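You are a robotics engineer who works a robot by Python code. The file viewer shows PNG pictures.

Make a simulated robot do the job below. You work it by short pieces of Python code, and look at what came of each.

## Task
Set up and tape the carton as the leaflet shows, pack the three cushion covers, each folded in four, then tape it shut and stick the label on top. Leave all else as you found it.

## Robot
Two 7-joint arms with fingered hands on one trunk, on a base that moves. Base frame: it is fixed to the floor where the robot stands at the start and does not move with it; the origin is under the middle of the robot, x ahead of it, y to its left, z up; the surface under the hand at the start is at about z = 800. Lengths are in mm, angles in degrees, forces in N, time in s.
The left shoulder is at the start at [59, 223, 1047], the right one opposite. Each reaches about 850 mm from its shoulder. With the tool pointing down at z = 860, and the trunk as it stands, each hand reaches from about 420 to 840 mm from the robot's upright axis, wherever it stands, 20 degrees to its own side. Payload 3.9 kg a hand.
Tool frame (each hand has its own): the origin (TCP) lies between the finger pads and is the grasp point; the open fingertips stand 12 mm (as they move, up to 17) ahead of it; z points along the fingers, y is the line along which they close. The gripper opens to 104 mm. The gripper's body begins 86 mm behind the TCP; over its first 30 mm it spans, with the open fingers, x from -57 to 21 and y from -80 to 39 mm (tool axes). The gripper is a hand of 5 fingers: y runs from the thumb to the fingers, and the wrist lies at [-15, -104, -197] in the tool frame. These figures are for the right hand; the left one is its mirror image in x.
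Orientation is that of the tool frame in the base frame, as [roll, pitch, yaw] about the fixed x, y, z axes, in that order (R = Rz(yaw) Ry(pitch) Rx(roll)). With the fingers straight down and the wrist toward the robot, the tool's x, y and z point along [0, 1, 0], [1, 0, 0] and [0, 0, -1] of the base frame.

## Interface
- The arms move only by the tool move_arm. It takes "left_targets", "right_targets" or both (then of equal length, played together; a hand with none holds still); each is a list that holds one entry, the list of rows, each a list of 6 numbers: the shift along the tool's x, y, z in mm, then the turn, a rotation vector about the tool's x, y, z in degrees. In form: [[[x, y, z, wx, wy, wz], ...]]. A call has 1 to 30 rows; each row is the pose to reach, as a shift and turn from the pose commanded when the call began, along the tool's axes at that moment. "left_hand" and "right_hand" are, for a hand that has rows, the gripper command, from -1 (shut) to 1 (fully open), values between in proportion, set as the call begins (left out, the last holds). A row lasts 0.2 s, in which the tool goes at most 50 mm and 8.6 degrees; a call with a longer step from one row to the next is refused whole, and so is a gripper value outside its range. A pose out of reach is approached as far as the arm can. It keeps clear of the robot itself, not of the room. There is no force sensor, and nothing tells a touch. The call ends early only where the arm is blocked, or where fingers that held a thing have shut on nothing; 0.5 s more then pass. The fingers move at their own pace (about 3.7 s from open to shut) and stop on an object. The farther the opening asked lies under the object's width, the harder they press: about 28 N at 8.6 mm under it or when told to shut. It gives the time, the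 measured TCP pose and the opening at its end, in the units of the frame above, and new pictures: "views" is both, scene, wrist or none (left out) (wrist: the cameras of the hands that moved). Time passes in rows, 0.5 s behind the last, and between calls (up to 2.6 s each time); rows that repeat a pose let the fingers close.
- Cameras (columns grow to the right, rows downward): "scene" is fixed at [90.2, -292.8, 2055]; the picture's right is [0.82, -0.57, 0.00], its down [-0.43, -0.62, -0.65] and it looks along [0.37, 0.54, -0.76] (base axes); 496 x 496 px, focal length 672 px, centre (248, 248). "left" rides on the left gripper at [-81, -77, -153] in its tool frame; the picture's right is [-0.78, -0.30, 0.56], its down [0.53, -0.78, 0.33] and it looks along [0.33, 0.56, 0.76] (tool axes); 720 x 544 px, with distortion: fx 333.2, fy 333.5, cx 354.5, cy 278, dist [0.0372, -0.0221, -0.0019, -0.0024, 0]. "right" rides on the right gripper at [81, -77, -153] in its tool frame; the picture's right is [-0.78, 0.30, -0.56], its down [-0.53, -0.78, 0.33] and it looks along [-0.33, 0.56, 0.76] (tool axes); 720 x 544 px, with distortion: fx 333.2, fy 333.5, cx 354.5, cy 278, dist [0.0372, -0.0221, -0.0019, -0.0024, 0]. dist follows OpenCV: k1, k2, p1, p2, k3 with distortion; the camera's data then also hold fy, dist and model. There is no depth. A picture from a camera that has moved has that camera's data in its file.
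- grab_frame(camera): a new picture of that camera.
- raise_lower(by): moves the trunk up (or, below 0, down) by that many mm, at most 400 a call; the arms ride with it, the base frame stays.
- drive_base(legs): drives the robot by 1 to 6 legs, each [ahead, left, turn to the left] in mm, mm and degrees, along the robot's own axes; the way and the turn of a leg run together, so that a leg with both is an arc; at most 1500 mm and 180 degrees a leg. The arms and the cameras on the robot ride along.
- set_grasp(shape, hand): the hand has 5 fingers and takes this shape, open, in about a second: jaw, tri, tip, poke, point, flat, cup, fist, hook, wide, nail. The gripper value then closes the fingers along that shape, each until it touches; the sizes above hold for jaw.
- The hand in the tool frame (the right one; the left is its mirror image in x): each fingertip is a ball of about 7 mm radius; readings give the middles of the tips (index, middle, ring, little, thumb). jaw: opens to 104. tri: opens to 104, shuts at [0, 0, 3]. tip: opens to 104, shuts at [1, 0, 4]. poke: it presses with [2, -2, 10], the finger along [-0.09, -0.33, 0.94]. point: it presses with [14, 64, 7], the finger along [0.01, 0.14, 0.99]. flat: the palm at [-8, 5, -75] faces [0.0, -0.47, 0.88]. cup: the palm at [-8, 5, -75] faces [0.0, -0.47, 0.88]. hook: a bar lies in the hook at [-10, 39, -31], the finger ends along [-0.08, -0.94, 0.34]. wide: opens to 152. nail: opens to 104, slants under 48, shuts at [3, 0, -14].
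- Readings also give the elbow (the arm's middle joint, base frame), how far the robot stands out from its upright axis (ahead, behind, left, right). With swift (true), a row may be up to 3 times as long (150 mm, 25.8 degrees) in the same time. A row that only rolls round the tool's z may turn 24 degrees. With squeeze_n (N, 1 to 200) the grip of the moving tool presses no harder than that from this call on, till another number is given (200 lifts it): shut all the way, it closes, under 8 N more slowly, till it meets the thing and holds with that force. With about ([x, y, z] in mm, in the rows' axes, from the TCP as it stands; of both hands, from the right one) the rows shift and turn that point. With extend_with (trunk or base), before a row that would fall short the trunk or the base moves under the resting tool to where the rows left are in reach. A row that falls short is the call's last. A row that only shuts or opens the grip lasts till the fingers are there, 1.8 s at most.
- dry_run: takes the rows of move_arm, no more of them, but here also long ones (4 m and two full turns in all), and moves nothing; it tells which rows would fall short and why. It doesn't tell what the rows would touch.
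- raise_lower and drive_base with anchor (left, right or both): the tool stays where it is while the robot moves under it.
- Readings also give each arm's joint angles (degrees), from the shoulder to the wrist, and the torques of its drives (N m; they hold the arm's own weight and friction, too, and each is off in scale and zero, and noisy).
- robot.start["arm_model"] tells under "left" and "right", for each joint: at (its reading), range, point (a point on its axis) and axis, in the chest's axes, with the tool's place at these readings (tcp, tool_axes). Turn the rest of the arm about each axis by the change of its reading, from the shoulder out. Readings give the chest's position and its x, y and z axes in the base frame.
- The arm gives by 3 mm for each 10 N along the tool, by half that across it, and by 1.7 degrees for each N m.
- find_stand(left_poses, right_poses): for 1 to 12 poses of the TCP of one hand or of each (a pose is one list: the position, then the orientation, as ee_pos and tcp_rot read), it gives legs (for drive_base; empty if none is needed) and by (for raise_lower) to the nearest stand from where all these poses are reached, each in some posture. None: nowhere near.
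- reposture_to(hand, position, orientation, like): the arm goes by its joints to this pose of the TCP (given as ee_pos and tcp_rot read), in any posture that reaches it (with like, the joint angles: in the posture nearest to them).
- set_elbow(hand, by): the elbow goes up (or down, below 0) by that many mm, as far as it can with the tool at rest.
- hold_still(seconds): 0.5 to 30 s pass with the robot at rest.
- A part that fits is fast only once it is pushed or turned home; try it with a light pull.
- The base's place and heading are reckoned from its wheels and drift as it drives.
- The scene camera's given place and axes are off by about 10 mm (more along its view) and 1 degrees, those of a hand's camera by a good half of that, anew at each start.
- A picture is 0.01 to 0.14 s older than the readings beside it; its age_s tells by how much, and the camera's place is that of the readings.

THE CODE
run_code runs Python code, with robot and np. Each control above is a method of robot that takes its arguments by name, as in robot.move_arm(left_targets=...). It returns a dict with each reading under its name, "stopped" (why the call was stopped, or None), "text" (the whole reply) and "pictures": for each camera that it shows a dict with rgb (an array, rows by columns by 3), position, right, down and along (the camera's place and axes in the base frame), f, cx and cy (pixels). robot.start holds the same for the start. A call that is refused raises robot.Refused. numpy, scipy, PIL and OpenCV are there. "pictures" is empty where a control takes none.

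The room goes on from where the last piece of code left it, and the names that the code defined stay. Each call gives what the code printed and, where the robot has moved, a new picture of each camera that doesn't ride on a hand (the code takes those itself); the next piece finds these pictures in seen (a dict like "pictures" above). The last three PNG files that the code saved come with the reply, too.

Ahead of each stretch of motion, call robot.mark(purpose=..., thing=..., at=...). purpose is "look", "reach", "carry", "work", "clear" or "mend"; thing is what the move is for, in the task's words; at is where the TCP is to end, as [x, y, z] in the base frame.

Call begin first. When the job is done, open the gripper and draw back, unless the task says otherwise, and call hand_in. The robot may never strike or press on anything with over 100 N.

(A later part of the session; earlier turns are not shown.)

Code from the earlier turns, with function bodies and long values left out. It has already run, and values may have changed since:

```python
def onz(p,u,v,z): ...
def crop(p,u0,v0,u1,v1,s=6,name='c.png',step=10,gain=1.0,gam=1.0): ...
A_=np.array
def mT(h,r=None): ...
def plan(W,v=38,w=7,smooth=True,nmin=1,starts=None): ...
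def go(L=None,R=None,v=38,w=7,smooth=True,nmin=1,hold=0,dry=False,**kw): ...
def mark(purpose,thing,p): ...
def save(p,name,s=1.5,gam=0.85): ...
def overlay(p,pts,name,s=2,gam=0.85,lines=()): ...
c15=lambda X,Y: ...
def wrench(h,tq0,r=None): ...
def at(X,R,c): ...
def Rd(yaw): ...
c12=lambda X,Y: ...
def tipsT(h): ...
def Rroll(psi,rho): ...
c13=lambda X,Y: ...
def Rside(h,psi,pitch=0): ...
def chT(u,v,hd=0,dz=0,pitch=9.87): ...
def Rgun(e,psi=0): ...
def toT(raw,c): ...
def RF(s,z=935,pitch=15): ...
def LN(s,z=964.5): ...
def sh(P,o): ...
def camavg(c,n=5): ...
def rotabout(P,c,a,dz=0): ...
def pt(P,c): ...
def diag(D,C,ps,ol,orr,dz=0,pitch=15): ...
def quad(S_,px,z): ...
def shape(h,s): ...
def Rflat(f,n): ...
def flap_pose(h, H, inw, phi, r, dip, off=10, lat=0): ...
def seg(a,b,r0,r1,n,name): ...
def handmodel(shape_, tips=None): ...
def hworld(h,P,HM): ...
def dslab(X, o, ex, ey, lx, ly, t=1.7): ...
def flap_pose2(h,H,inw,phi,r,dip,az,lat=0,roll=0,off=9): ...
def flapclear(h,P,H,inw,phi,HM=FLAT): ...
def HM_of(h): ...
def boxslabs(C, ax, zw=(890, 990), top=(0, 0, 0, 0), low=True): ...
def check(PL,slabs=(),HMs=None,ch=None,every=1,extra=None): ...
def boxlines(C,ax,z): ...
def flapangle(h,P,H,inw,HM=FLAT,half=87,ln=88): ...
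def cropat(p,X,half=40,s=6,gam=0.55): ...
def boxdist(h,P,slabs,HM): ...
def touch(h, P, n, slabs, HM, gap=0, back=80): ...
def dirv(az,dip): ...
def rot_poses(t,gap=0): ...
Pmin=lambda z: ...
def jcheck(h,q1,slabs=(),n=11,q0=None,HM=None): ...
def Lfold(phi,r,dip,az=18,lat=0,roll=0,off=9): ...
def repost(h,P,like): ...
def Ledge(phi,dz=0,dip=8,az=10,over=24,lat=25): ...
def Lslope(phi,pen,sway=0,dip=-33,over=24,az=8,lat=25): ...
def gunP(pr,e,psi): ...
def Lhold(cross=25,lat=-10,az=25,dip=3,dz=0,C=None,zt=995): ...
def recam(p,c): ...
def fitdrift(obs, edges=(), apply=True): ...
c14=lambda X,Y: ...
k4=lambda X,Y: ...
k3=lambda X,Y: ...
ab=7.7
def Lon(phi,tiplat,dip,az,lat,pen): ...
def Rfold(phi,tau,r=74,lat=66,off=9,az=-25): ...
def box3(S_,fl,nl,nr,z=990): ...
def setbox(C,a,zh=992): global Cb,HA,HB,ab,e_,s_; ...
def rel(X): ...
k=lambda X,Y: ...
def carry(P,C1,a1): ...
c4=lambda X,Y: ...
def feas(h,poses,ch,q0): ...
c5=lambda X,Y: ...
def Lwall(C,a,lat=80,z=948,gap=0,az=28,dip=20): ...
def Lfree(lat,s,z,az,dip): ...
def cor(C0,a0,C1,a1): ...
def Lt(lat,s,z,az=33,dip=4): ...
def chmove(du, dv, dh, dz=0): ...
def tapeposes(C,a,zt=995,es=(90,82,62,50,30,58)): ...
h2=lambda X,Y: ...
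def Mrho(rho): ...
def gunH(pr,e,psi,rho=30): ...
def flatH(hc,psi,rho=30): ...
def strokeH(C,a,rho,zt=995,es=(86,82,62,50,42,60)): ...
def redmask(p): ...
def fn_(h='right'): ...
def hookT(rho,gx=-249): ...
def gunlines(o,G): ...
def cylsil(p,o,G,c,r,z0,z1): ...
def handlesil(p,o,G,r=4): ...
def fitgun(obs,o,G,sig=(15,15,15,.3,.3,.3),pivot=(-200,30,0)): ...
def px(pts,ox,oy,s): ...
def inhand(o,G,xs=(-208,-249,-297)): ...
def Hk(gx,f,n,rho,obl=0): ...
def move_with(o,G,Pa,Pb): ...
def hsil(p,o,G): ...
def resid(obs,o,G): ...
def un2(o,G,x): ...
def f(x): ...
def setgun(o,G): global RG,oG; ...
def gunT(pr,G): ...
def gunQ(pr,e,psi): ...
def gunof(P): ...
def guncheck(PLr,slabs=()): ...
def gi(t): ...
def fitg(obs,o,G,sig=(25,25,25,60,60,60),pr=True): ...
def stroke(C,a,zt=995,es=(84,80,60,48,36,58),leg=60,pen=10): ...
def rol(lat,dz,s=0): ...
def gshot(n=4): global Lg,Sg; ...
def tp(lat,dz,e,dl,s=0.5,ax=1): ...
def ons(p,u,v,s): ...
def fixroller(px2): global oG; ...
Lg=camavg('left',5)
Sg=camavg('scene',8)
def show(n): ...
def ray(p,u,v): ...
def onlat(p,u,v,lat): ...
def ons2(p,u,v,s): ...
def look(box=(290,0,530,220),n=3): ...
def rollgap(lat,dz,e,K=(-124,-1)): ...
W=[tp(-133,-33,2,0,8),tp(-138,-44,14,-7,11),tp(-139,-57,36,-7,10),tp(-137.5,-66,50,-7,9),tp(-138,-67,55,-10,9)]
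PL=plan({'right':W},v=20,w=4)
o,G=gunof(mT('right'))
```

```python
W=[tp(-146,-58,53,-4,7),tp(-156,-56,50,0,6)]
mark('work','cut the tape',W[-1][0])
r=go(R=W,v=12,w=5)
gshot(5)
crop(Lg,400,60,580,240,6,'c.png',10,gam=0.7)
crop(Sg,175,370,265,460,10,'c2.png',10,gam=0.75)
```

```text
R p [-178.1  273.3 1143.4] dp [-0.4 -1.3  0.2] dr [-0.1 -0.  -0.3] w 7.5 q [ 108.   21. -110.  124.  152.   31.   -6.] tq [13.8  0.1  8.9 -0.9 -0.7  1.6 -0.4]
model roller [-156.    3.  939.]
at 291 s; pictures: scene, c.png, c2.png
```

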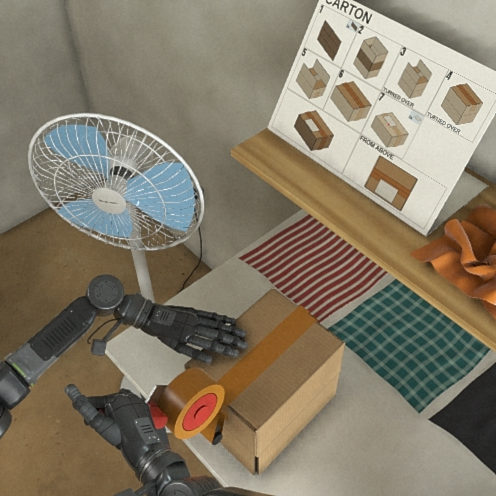

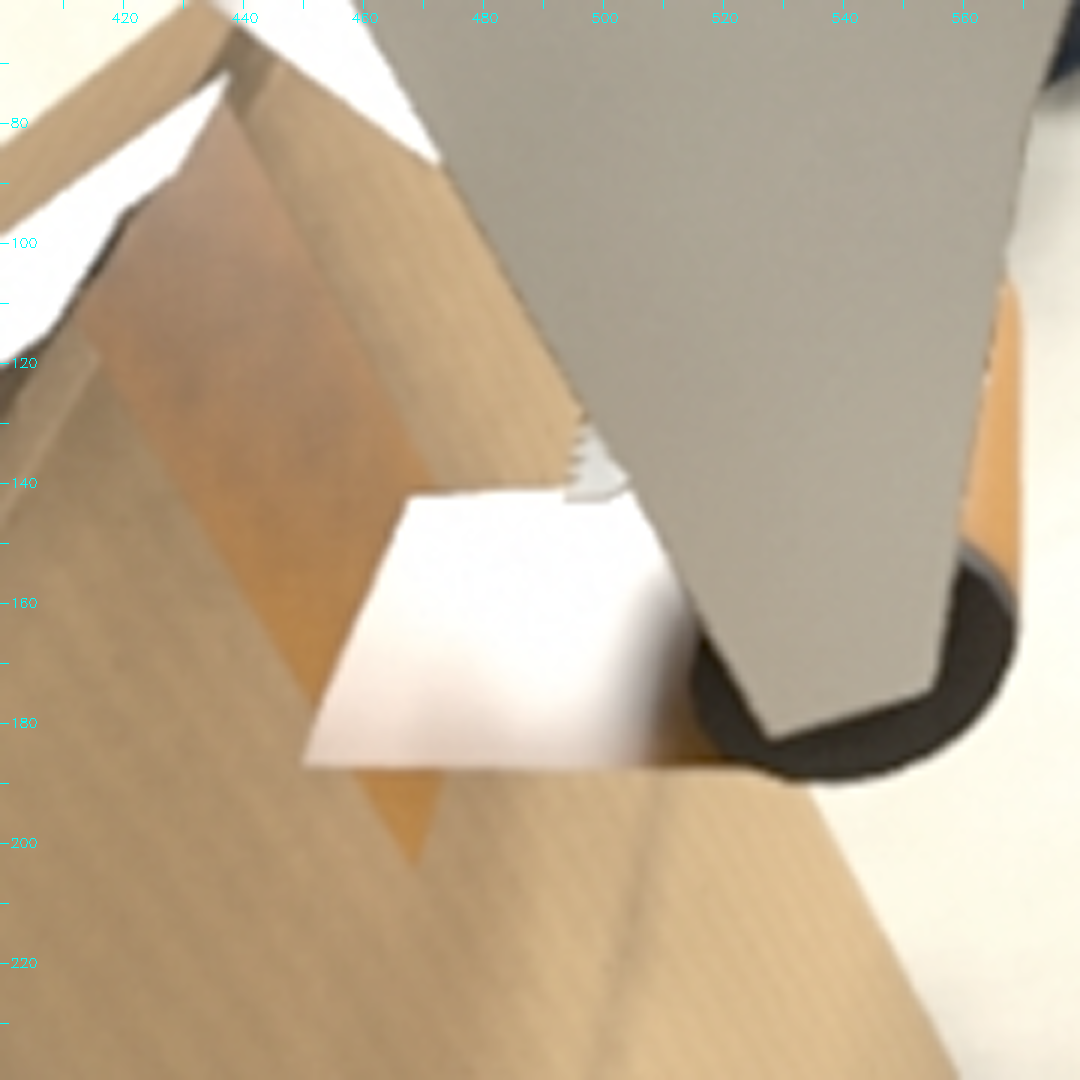

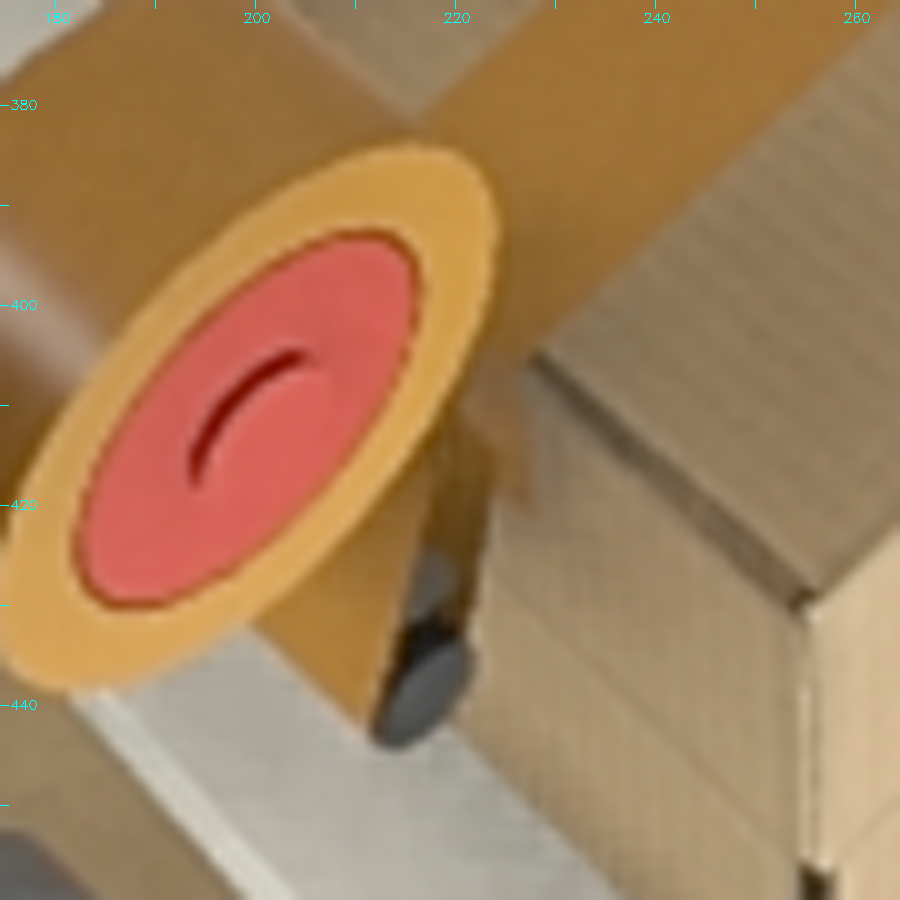

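```python
o,G=gunof(mT('right'))
print('anchor',rel(onlat(Lg,450,187.5,-122.5)),rel(onlat(Lg,467.5,142.5,-122.5)))
for s in (22,25,28):
    a=ons2(Lg,542,168,s); t=ons2(Lg,493.5,143,s); p1=ons2(Lg,527.5,183,s+4); p2=ons2(Lg,458,60,s+4)
    print(s,'roller',a,'teeth',t,'d',t-a,'plate',p1,p2,np.degrees(np.arctan2(p2[2]-p1[2],p2[0]-p1[0])))
print([rel(onz(Sg,217.2,438.3,z)) for z in (928,932,936)])
print('box corners',rel(onz(Sg,255,429.5,994.5)),rel(onz(Lg,355,200,994.5)))
overlay(Lg,{},'l.png',2,lines=gunlines(o,G))
overlay(Sg,{},'s.png',2.4,lines=gunlines(o,G))
```

```text
anchor [-122.   34.  953.] [-122.  -15.  952.]
22 roller [-161.1   22.   936.5] teeth [-147.2   22.   959.4] d [13.9  0.  22.9] plate [-153.7   26.   933.8] [-151.3   26.  1001.1] 87.95762817527749
25 roller [-161.9   25.   938.1] teeth [-148.2   25.   960.6] d [13.7  0.  22.5] plate [-154.6   29.   935.6] [-152.2   29.  1001.6] 87.91743472026911
28 roller [-162.6   28.   939.8] teeth [-149.2   28.   961.8] d [13.4  0.  22. ] plate [-155.5   32.   937.3] [-153.1   32.  1002.1] 87.87890360333854
[array([-155.,  -29.,  928.]), array([-156.,  -31.,  932.]), array([-158.,  -32.,  936.])]
box corners [-120.  -90.  994.] [-121.   98.  994.]
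at 291 s; pictures: l.png, s.png
```

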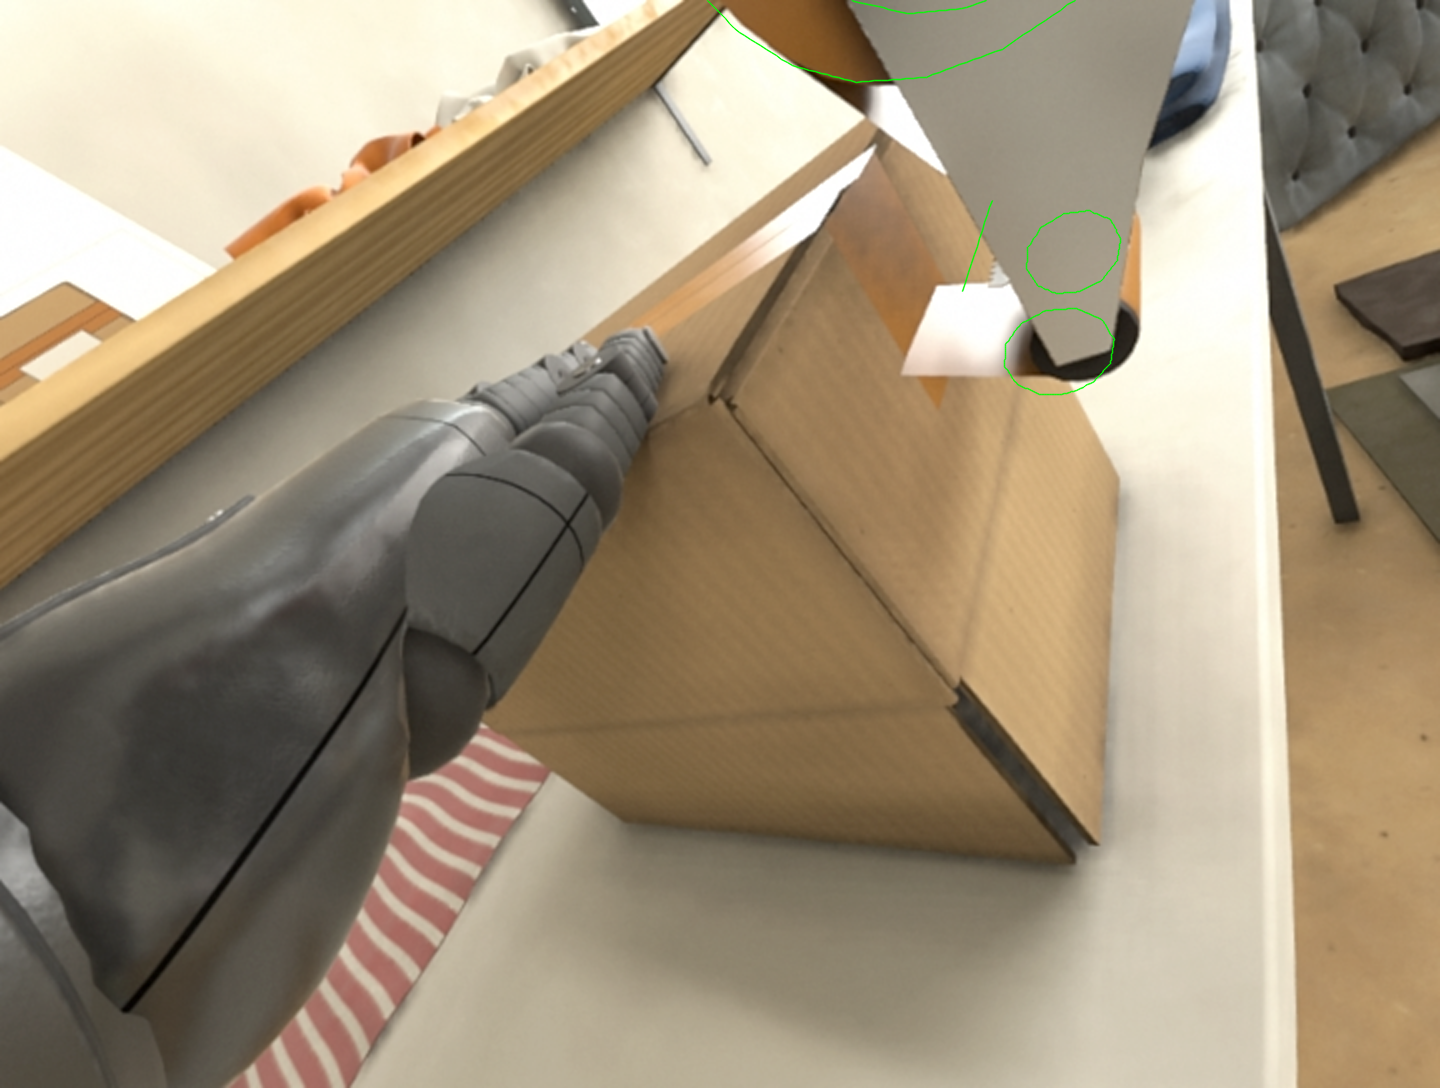

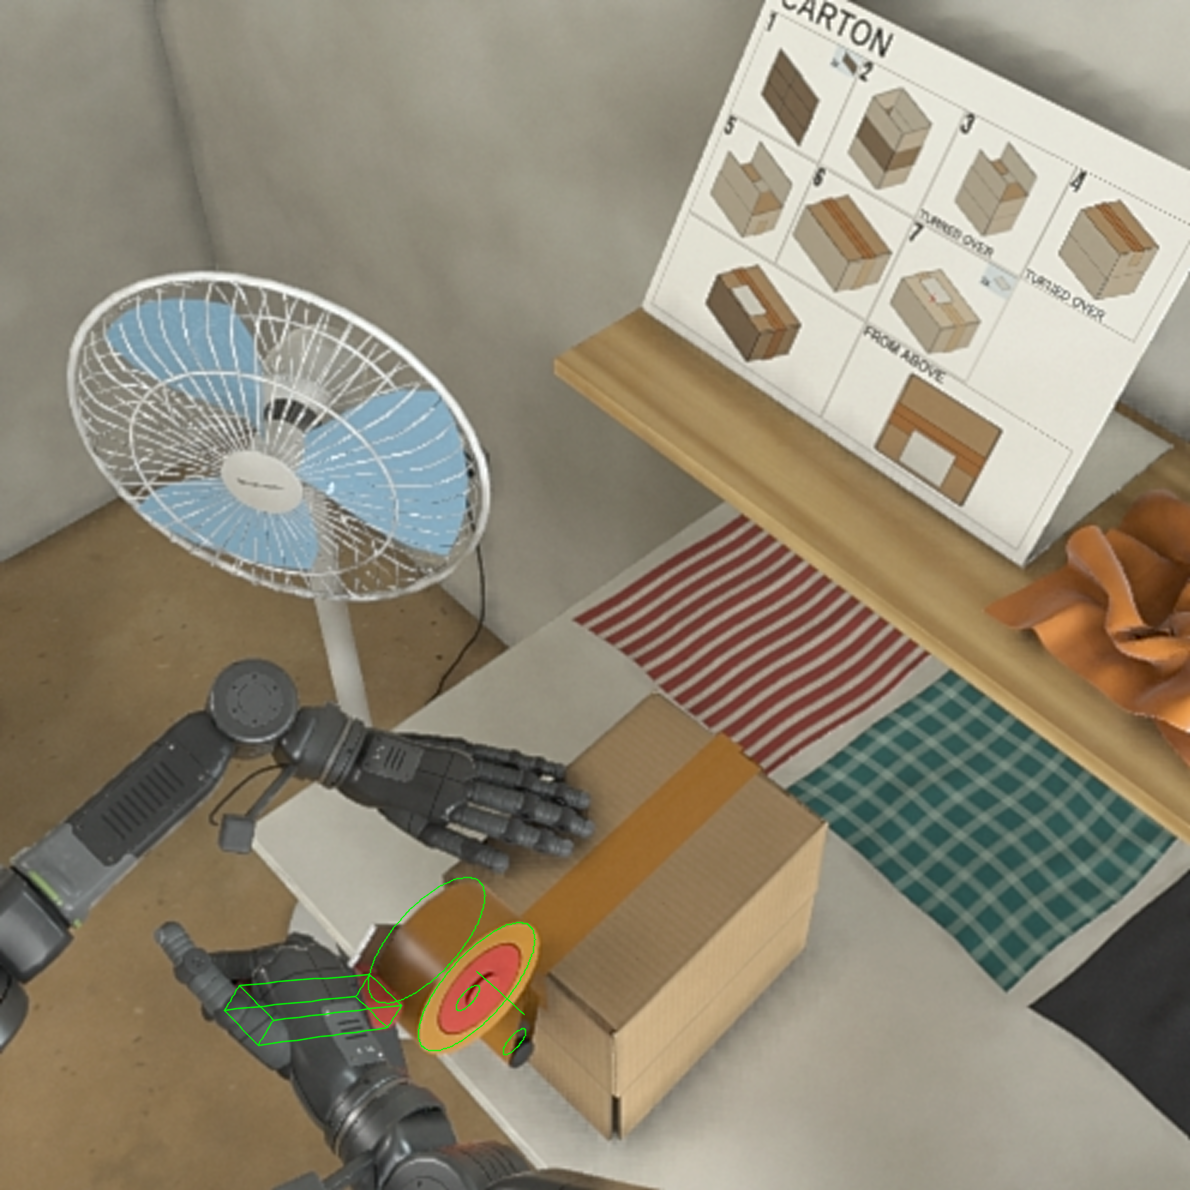

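```python
W=[tp(-140,-60,49,0,11),tp(-131,-63,49,0,12),tp(-127,-69,49,0,12)]
mark('work','cut the tape',W[-1][0])
r=go(R=W,v=9,w=5)
gshot(5)
crop(Lg,400,80,580,260,6,'c.png',10,gam=0.7)
crop(Sg,175,370,265,460,10,'c2.png',10,gam=0.75)
```

```text
R p [-156.8  281.5 1129.5] dp [-4.  -0.9  2.6] dr [-0.1 -0.4 -0.3] w 7.5 q [ 104.   21. -110.  120.  147.   28.   -5.] tq [12.8  2.2  6.2 -4.4 -0.3  2.  -0.5]
model roller [-129.   10.  929.]
at 293 s; pictures: scene, c.png, c2.png
```

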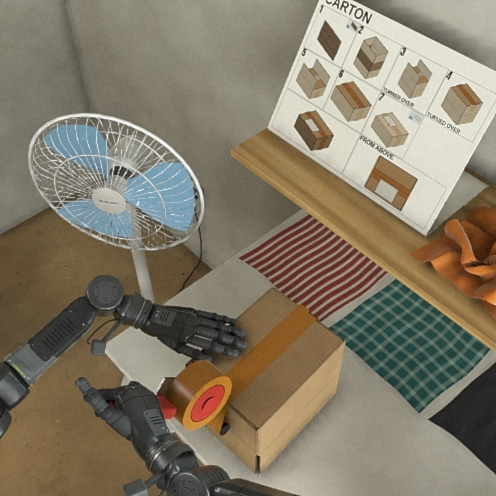

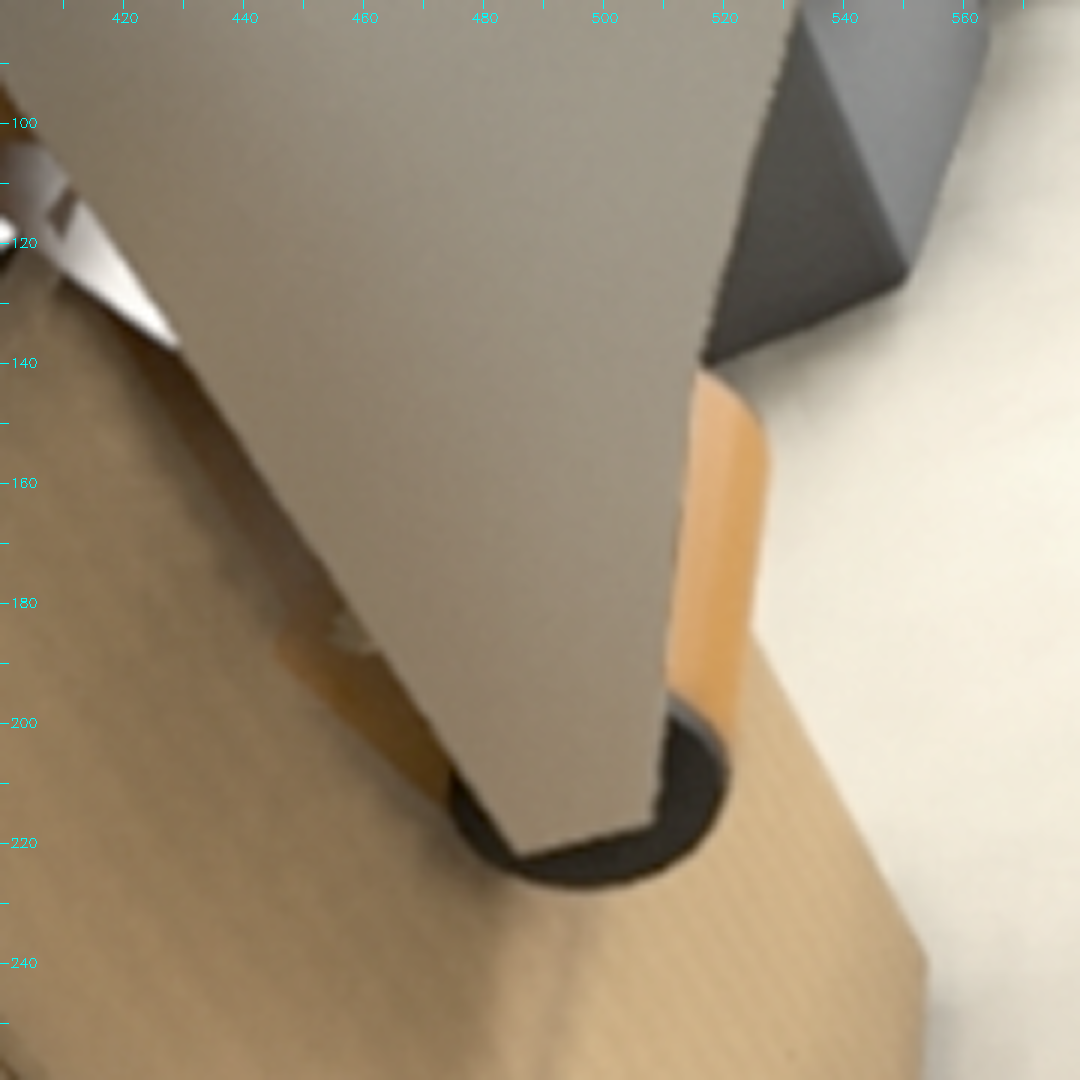

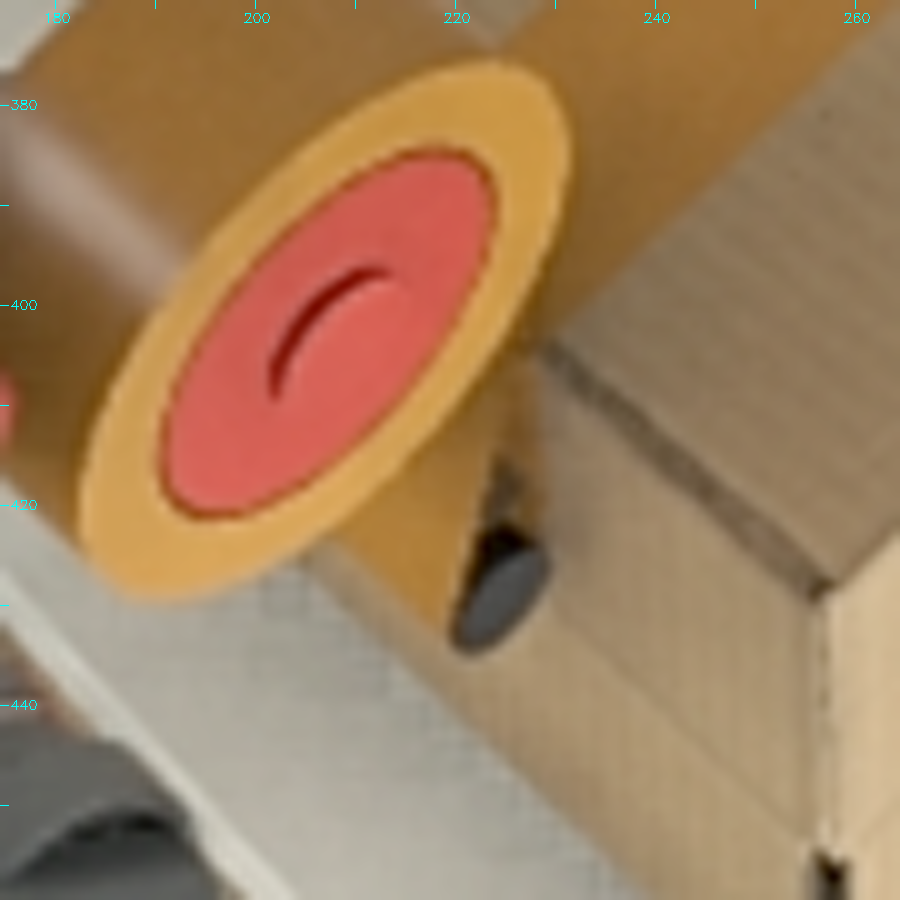

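```python
o,G=gunof(mT('right'))
print('anchor',rel(onlat(Lg,445,188,-119)))
for s in (25,28,31,34):
    a=ons2(Lg,497,208,s); t=ons2(Lg,454,187,s); p1=ons2(Lg,485.5,222.5,s+4); p2=ons2(Lg,400,92,s+4)
    print(s,'roller',a,'teeth',t,'d',t-a,'plate',p1,p2,np.degrees(np.arctan2(p2[2]-p1[2],p2[0]-p1[0])))
print([rel(onz(Sg,224.5,429.3,z)) for z in (928,932,936)])
print('box corners',rel(onz(Sg,257,428,994.5)))
overlay(Lg,{},'l.png',2,lines=gunlines(o,G))
crop(Lg,260,0,460,200,5.5,'c.png',10,gam=0.65)
```

```text
anchor [-119.   31.  952.]
25 roller [-135.1   25.   925.3] teeth [-120.7   25.   947.7] d [14.4  0.  22.4] plate [-127.2   29.   921.2] [-125.    29.  1005.3] 88.50152230549118
28 roller [-136.3   28.   927.2] teeth [-122.2   28.   949.2] d [14.1  0.  22. ] plate [-128.6   32.   923.2] [-126.4   32.  1005.7] 88.47247455778708
31 roller [-137.5   31.   929.1] teeth [-123.7   31.   950.6] d [13.8  0.  21.5] plate [-130.    35.   925.2] [-127.9   35.  1006.2] 88.51488654632455
34 roller [-138.8   34.   931. ] teeth [-125.2   34.   952.1] d [13.6  0.  21.1] plate [-131.4   38.   927.2] [-129.3   38.  1006.6] 88.48497363688922
[array([-134.,  -26.,  928.]), array([-135.,  -28.,  932.]), array([-137.,  -29.,  936.])]
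box corners [-115.  -90.  994.]
at 293 s; pictures: l.png, c.png
```

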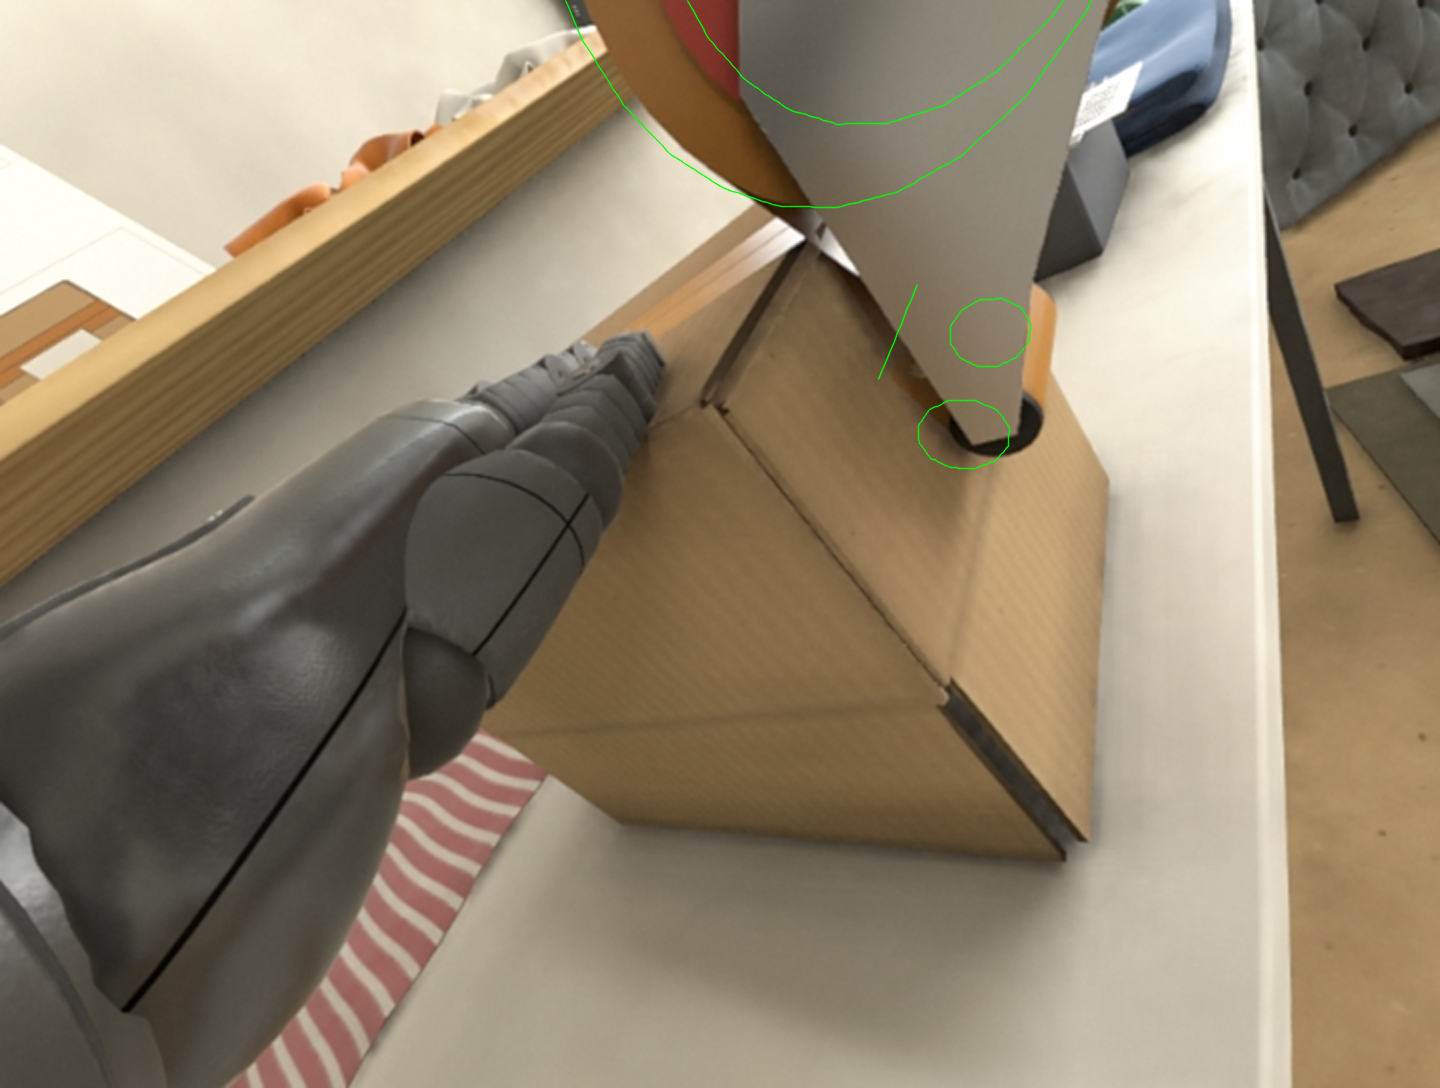

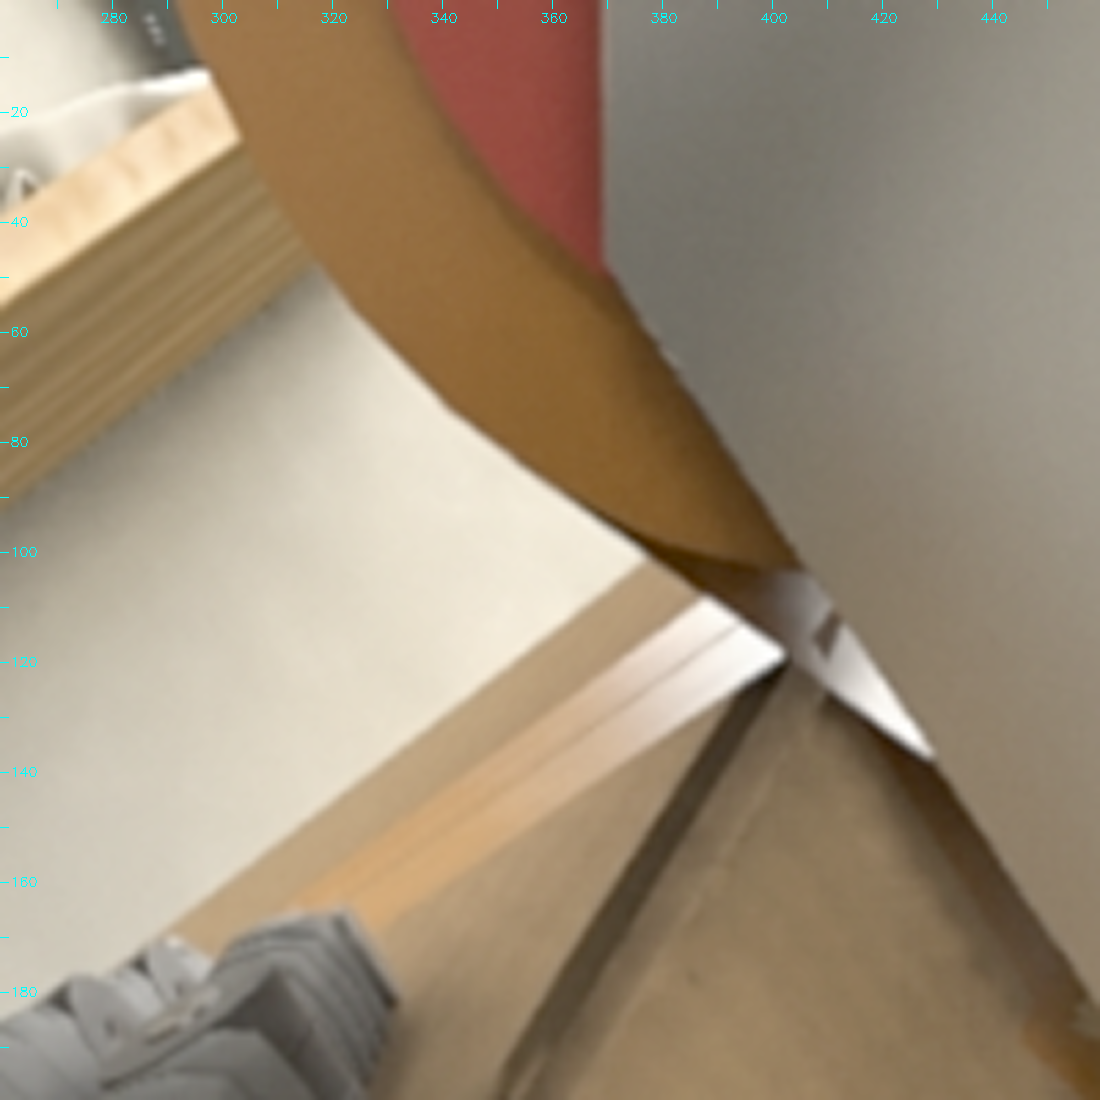

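```python
W=[tp(-128,-63,46,0,12),tp(-125,-64,43,0,12),tp(-124,-72,43,0,12),tp(-124,-79,43,0,12)]
PL=plan({'right':W},v=20,w=4); check(PL)
mark('work','cut the tape',W[-1][0])
r=go(R=W,v=8,w=4)
gshot(5)
crop(Lg,400,100,580,280,6,'c.png',10,gam=0.7)
crop(Sg,175,370,265,460,10,'c2.png',10,gam=0.75)
```

```text
right n 3 ikerr 0 marg 19 q [ 104.   18. -115.  120.  141.   34.   -7.] {}
R p [-172.4  281.1 1096.5] dp [-2.8 -0.1  0.4] dr [-0.1  0.2 -0.2] w 7.5 q [ 102.   18. -113.  121.  143.   34.  -10.] tq [13.7  2.   8.2 -2.6 -0.6  2.1 -0.6]
model roller [-127.   11.  915.]
at 295 s; pictures: scene, c.png, c2.png
```

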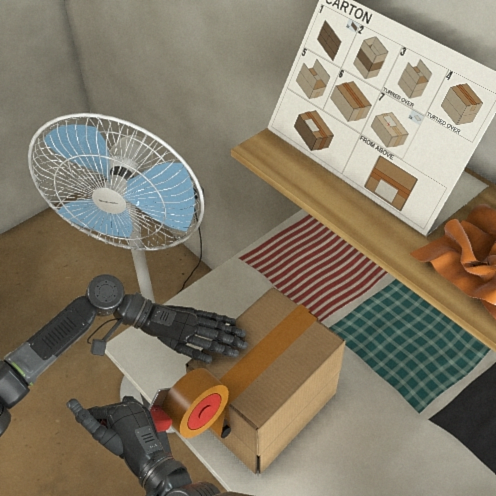

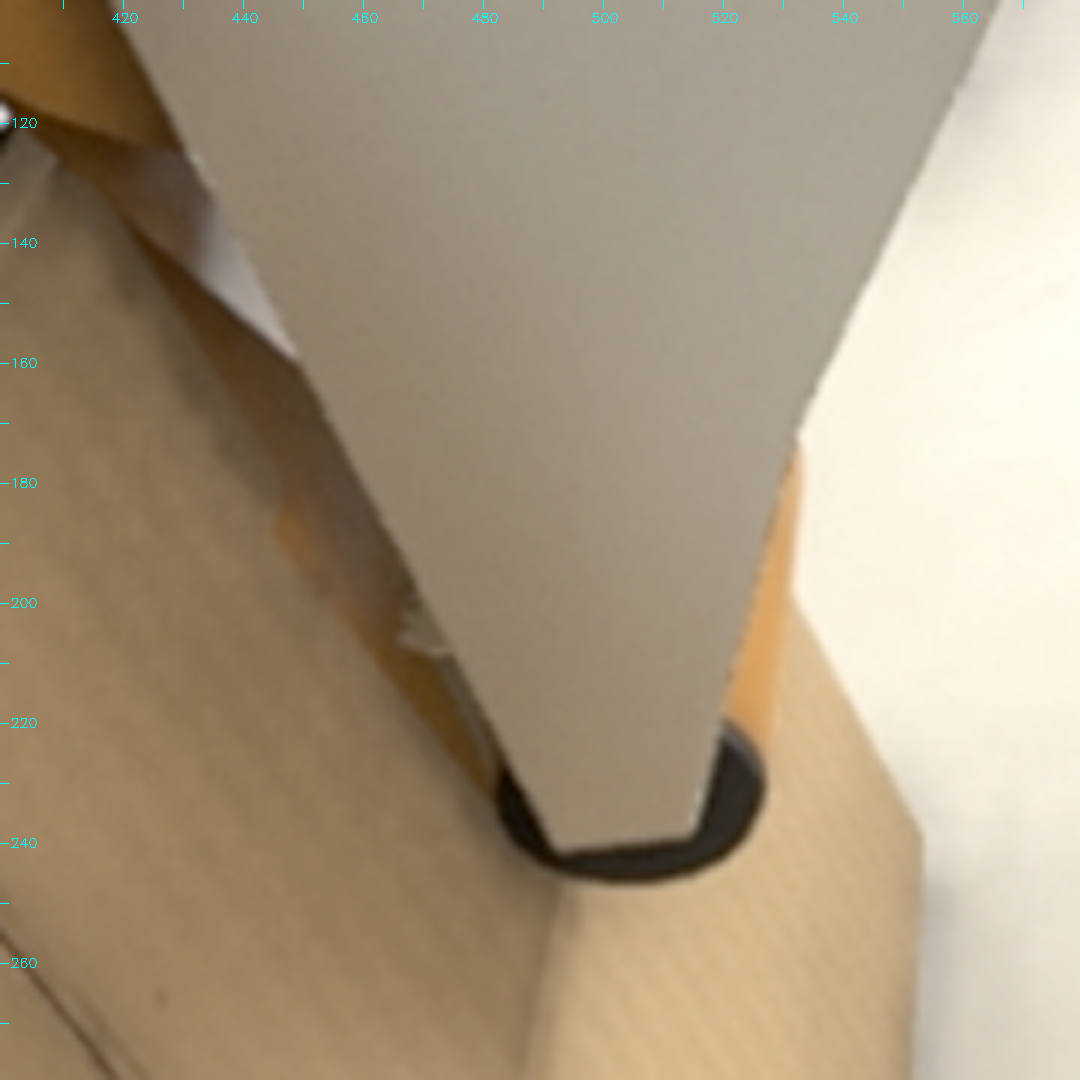

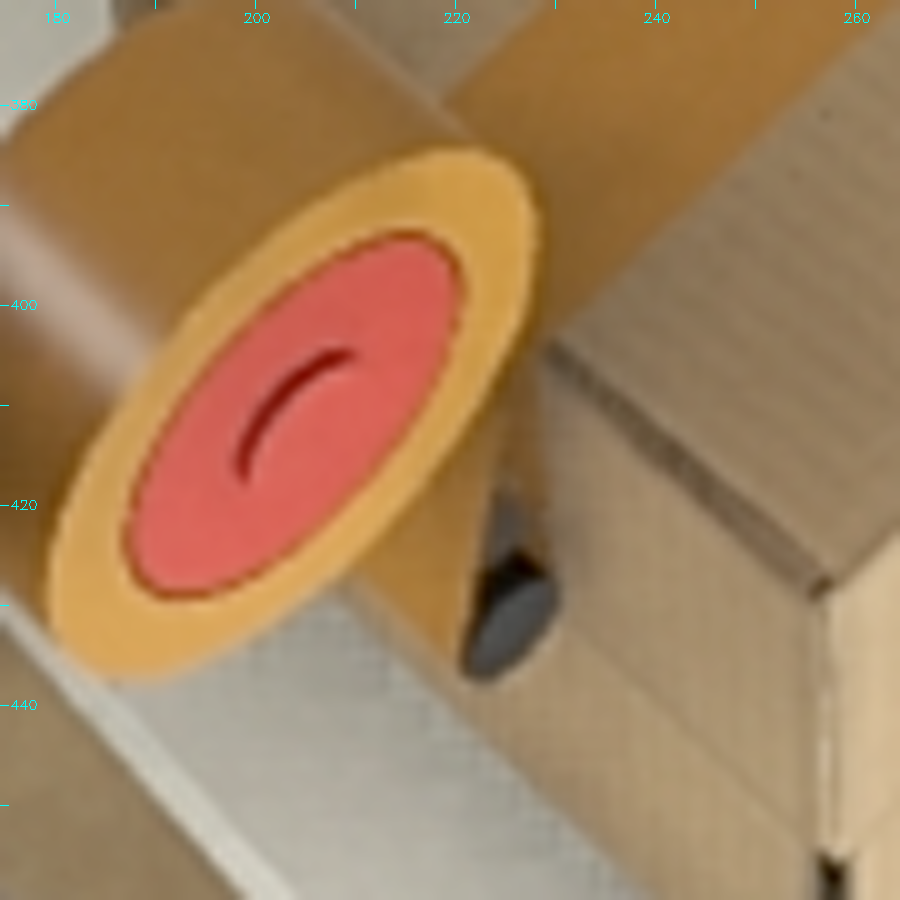

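```python
print('anchor',rel(onlat(Lg,445,187,-119)), 'crease', rel(onlat(Lg,484,280,-119)), rel(onlat(Lg,493,248,-119)))
for s in (22,25,28,31,34):
    a=ons2(Lg,504.5,231,s); t=ons2(Lg,465.5,206,s); p1=ons2(Lg,492,242,s+4); p2=ons2(Lg,418,100,s+4)
    print(s,'roller',a,'teeth',t,'d',t-a,'plate',p1,p2,np.degrees(np.arctan2(p2[2]-p1[2],p2[0]-p1[0])), 'diam',np.linalg.norm(ons2(Lg,482.3,233,s)-ons2(Lg,527,230.5,s)).round(1))
print([rel(onz(Sg,225.3,431.7,z)) for z in (908,912,916,920)])
crop(Lg,320,100,600,460,3.2,'c.png',20,gam=0.8)
crop(Lg,450,180,540,260,12,'c2.png',10,gam=0.6)
```

```text
anchor [-119.   31.  953.] crease [-119.   52.  898.] [-119.   22.  896.]
22 roller [-130.7   22.   906.4] teeth [-118.8   22.   931.9] d [11.9  0.  25.5] plate [-122.7   26.   904.1] [-128.7   26.   997.2] 93.68743196282047 diam 24.4
25 roller [-132.    25.   908.6] teeth [-120.3   25.   933.6] d [11.7  0.  25. ] plate [-124.1   29.   906.4] [-130.1   29.   997.8] 93.75582206473361 diam 24.0
28 roller [-133.3   28.   910.8] teeth [-121.8   28.   935.4] d [11.5  0.  24.6] plate [-125.6   32.   908.6] [-131.4   32.   998.4] 93.69548527667203 diam 23.5
31 roller [-134.6   31.   913. ] teeth [-123.3   31.   937.1] d [11.3  0.  24.1] plate [-127.    35.   910.9] [-132.8   35.   998.9] 93.7708588374223 diam 23.1
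34 roller [-135.8   34.   915.1] teeth [-124.7   34.   938.8] d [11.1  0.  23.7] plate [-128.5   38.   913.2] [-134.1   38.   999.5] 93.71271328102297 diam 22.6
[array([-130.,  -23.,  908.]), array([-132.,  -25.,  912.]), array([-133.,  -26.,  916.]), array([-134.,  -28.,  920.])]
at 295 s; pictures: c.png, c2.png
```

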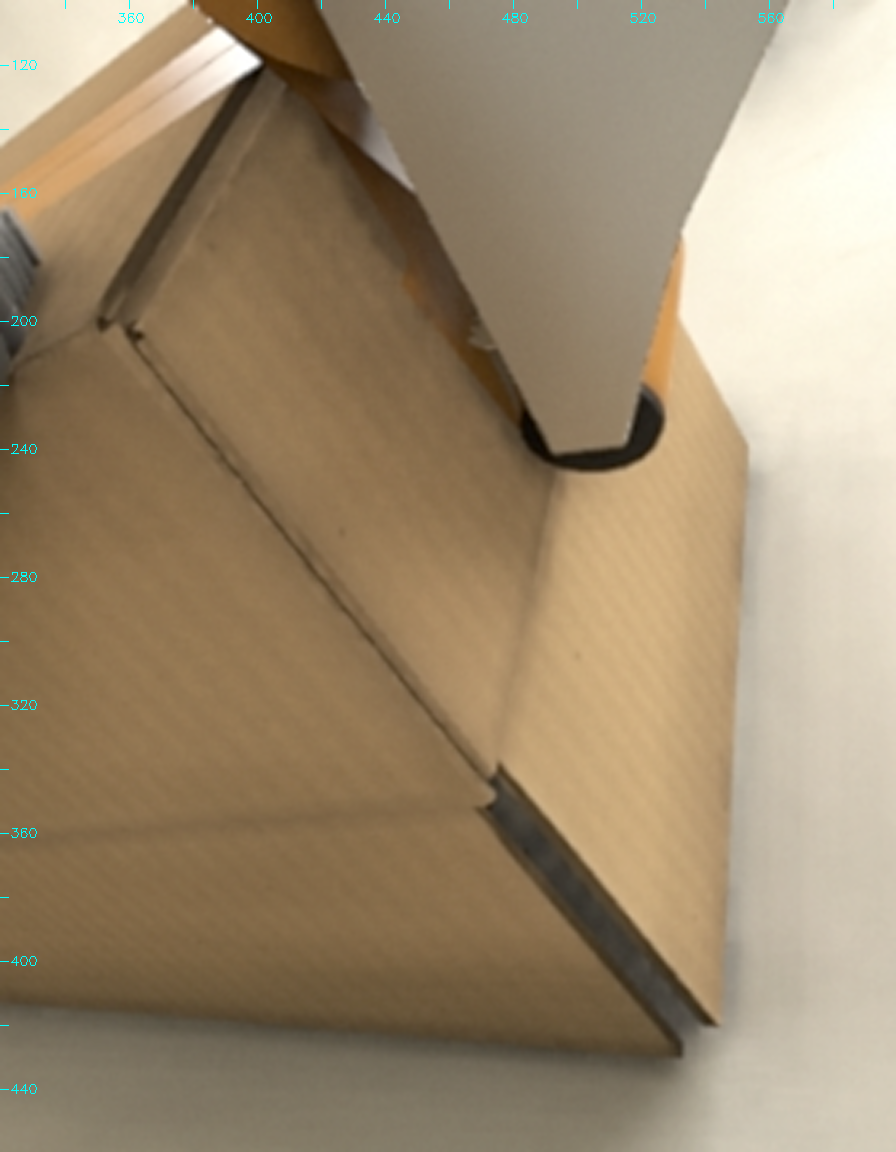

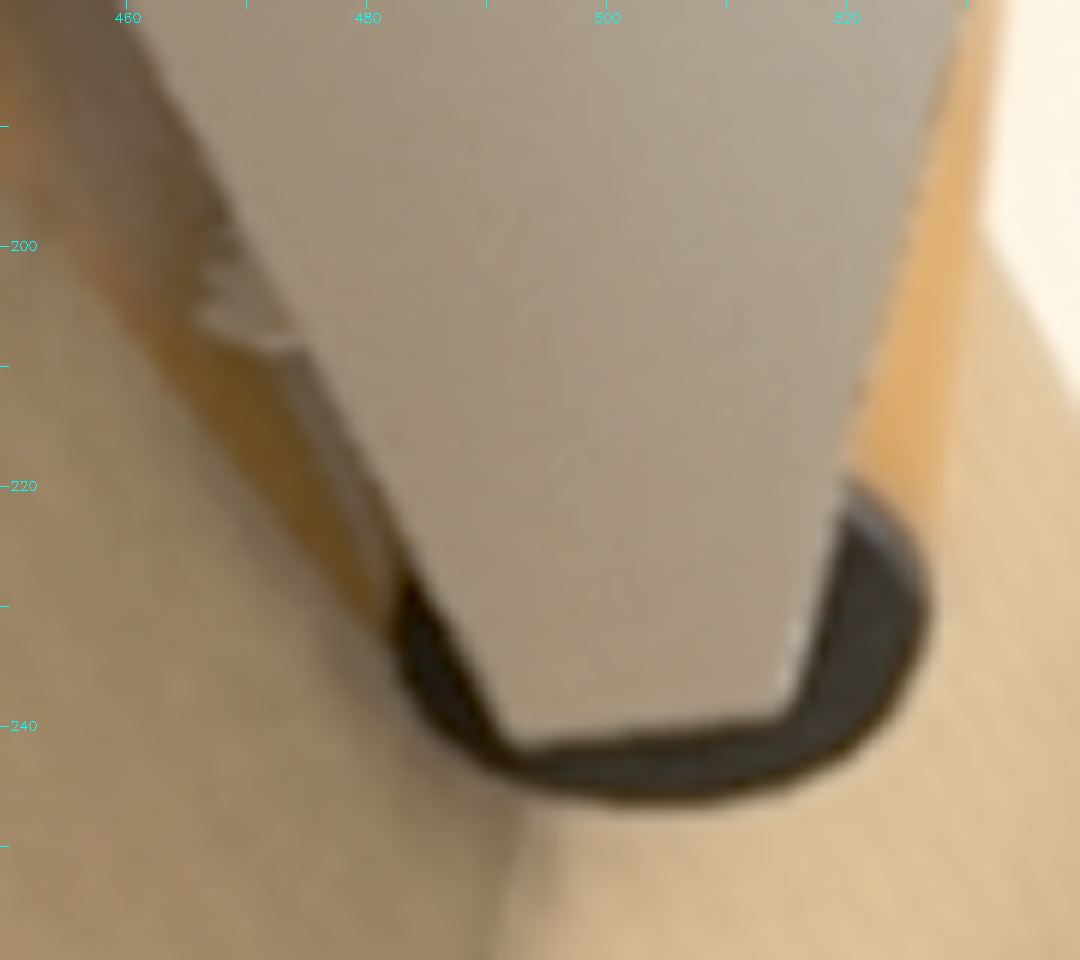

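```python
import time
def tq_(lat,dz,e,yaw,s=11,dl=0):
    G=Rgun(e,ab+yaw); return gunT(rol(lat,dz,s)-dl*G[:,1],G)
W=[tq_(-131,-72,46,10),tq_(-137,-68,50,22),tq_(-143,-68,52,35)]
PL=plan({'right':W},v=25,w=5); check(PL); guncheck(PL['right']); go(R=W,dry=True)
print([w[0].round() for w in W])
```

```text
right n 9 ikerr 0 marg 23 q [ 59.  27. -53. 106. 131. -52.  -8.] {'disp': (117, 'elbow', 8)}
gun {'table': (105, 0), 'left': (31, 0)}
7 rows: every row is in reach
right fingertips at the last pose, as now bent (base frame): [[198.0, 127.0, 1161.0], [209.0, 131.0, 1148.0], [216.0, 138.0, 1134.0], [213.0, 162.0, 1124.0], [168.0, 153.0, 1219.0]]
[array([-172.,  244., 1114.]), array([-163.,  206., 1132.]), array([-152.,  168., 1138.])]
at 295 s; pictures: scene
```

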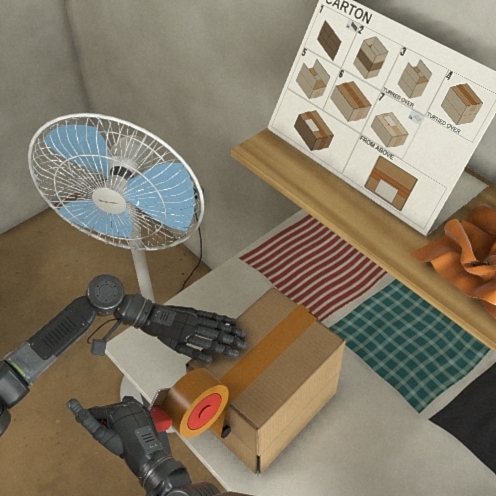

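```python
mark('work','cut the tape',W[-1][0])
r=go(R=W,v=30,w=6)
gshot(5)
crop(Lg,400,80,600,280,5.4,'c.png',10,gam=0.7)
crop(Sg,175,370,285,480,8,'c2.png',10,gam=0.75)
```

```text
R p [-153.4  164.9 1138.7] dp [-1.7 -2.9  0.3] dr [-0.9 -0.2 -0.3] w 7.6 q [ 63.  30. -58. 107. 136. -48. -10.] tq [13.1  1.2  8.2 -0.2  0.1  1.8 -0.6]
model roller [-144.    4.  927.]
at 298 s; pictures: scene, c.png, c2.png
```

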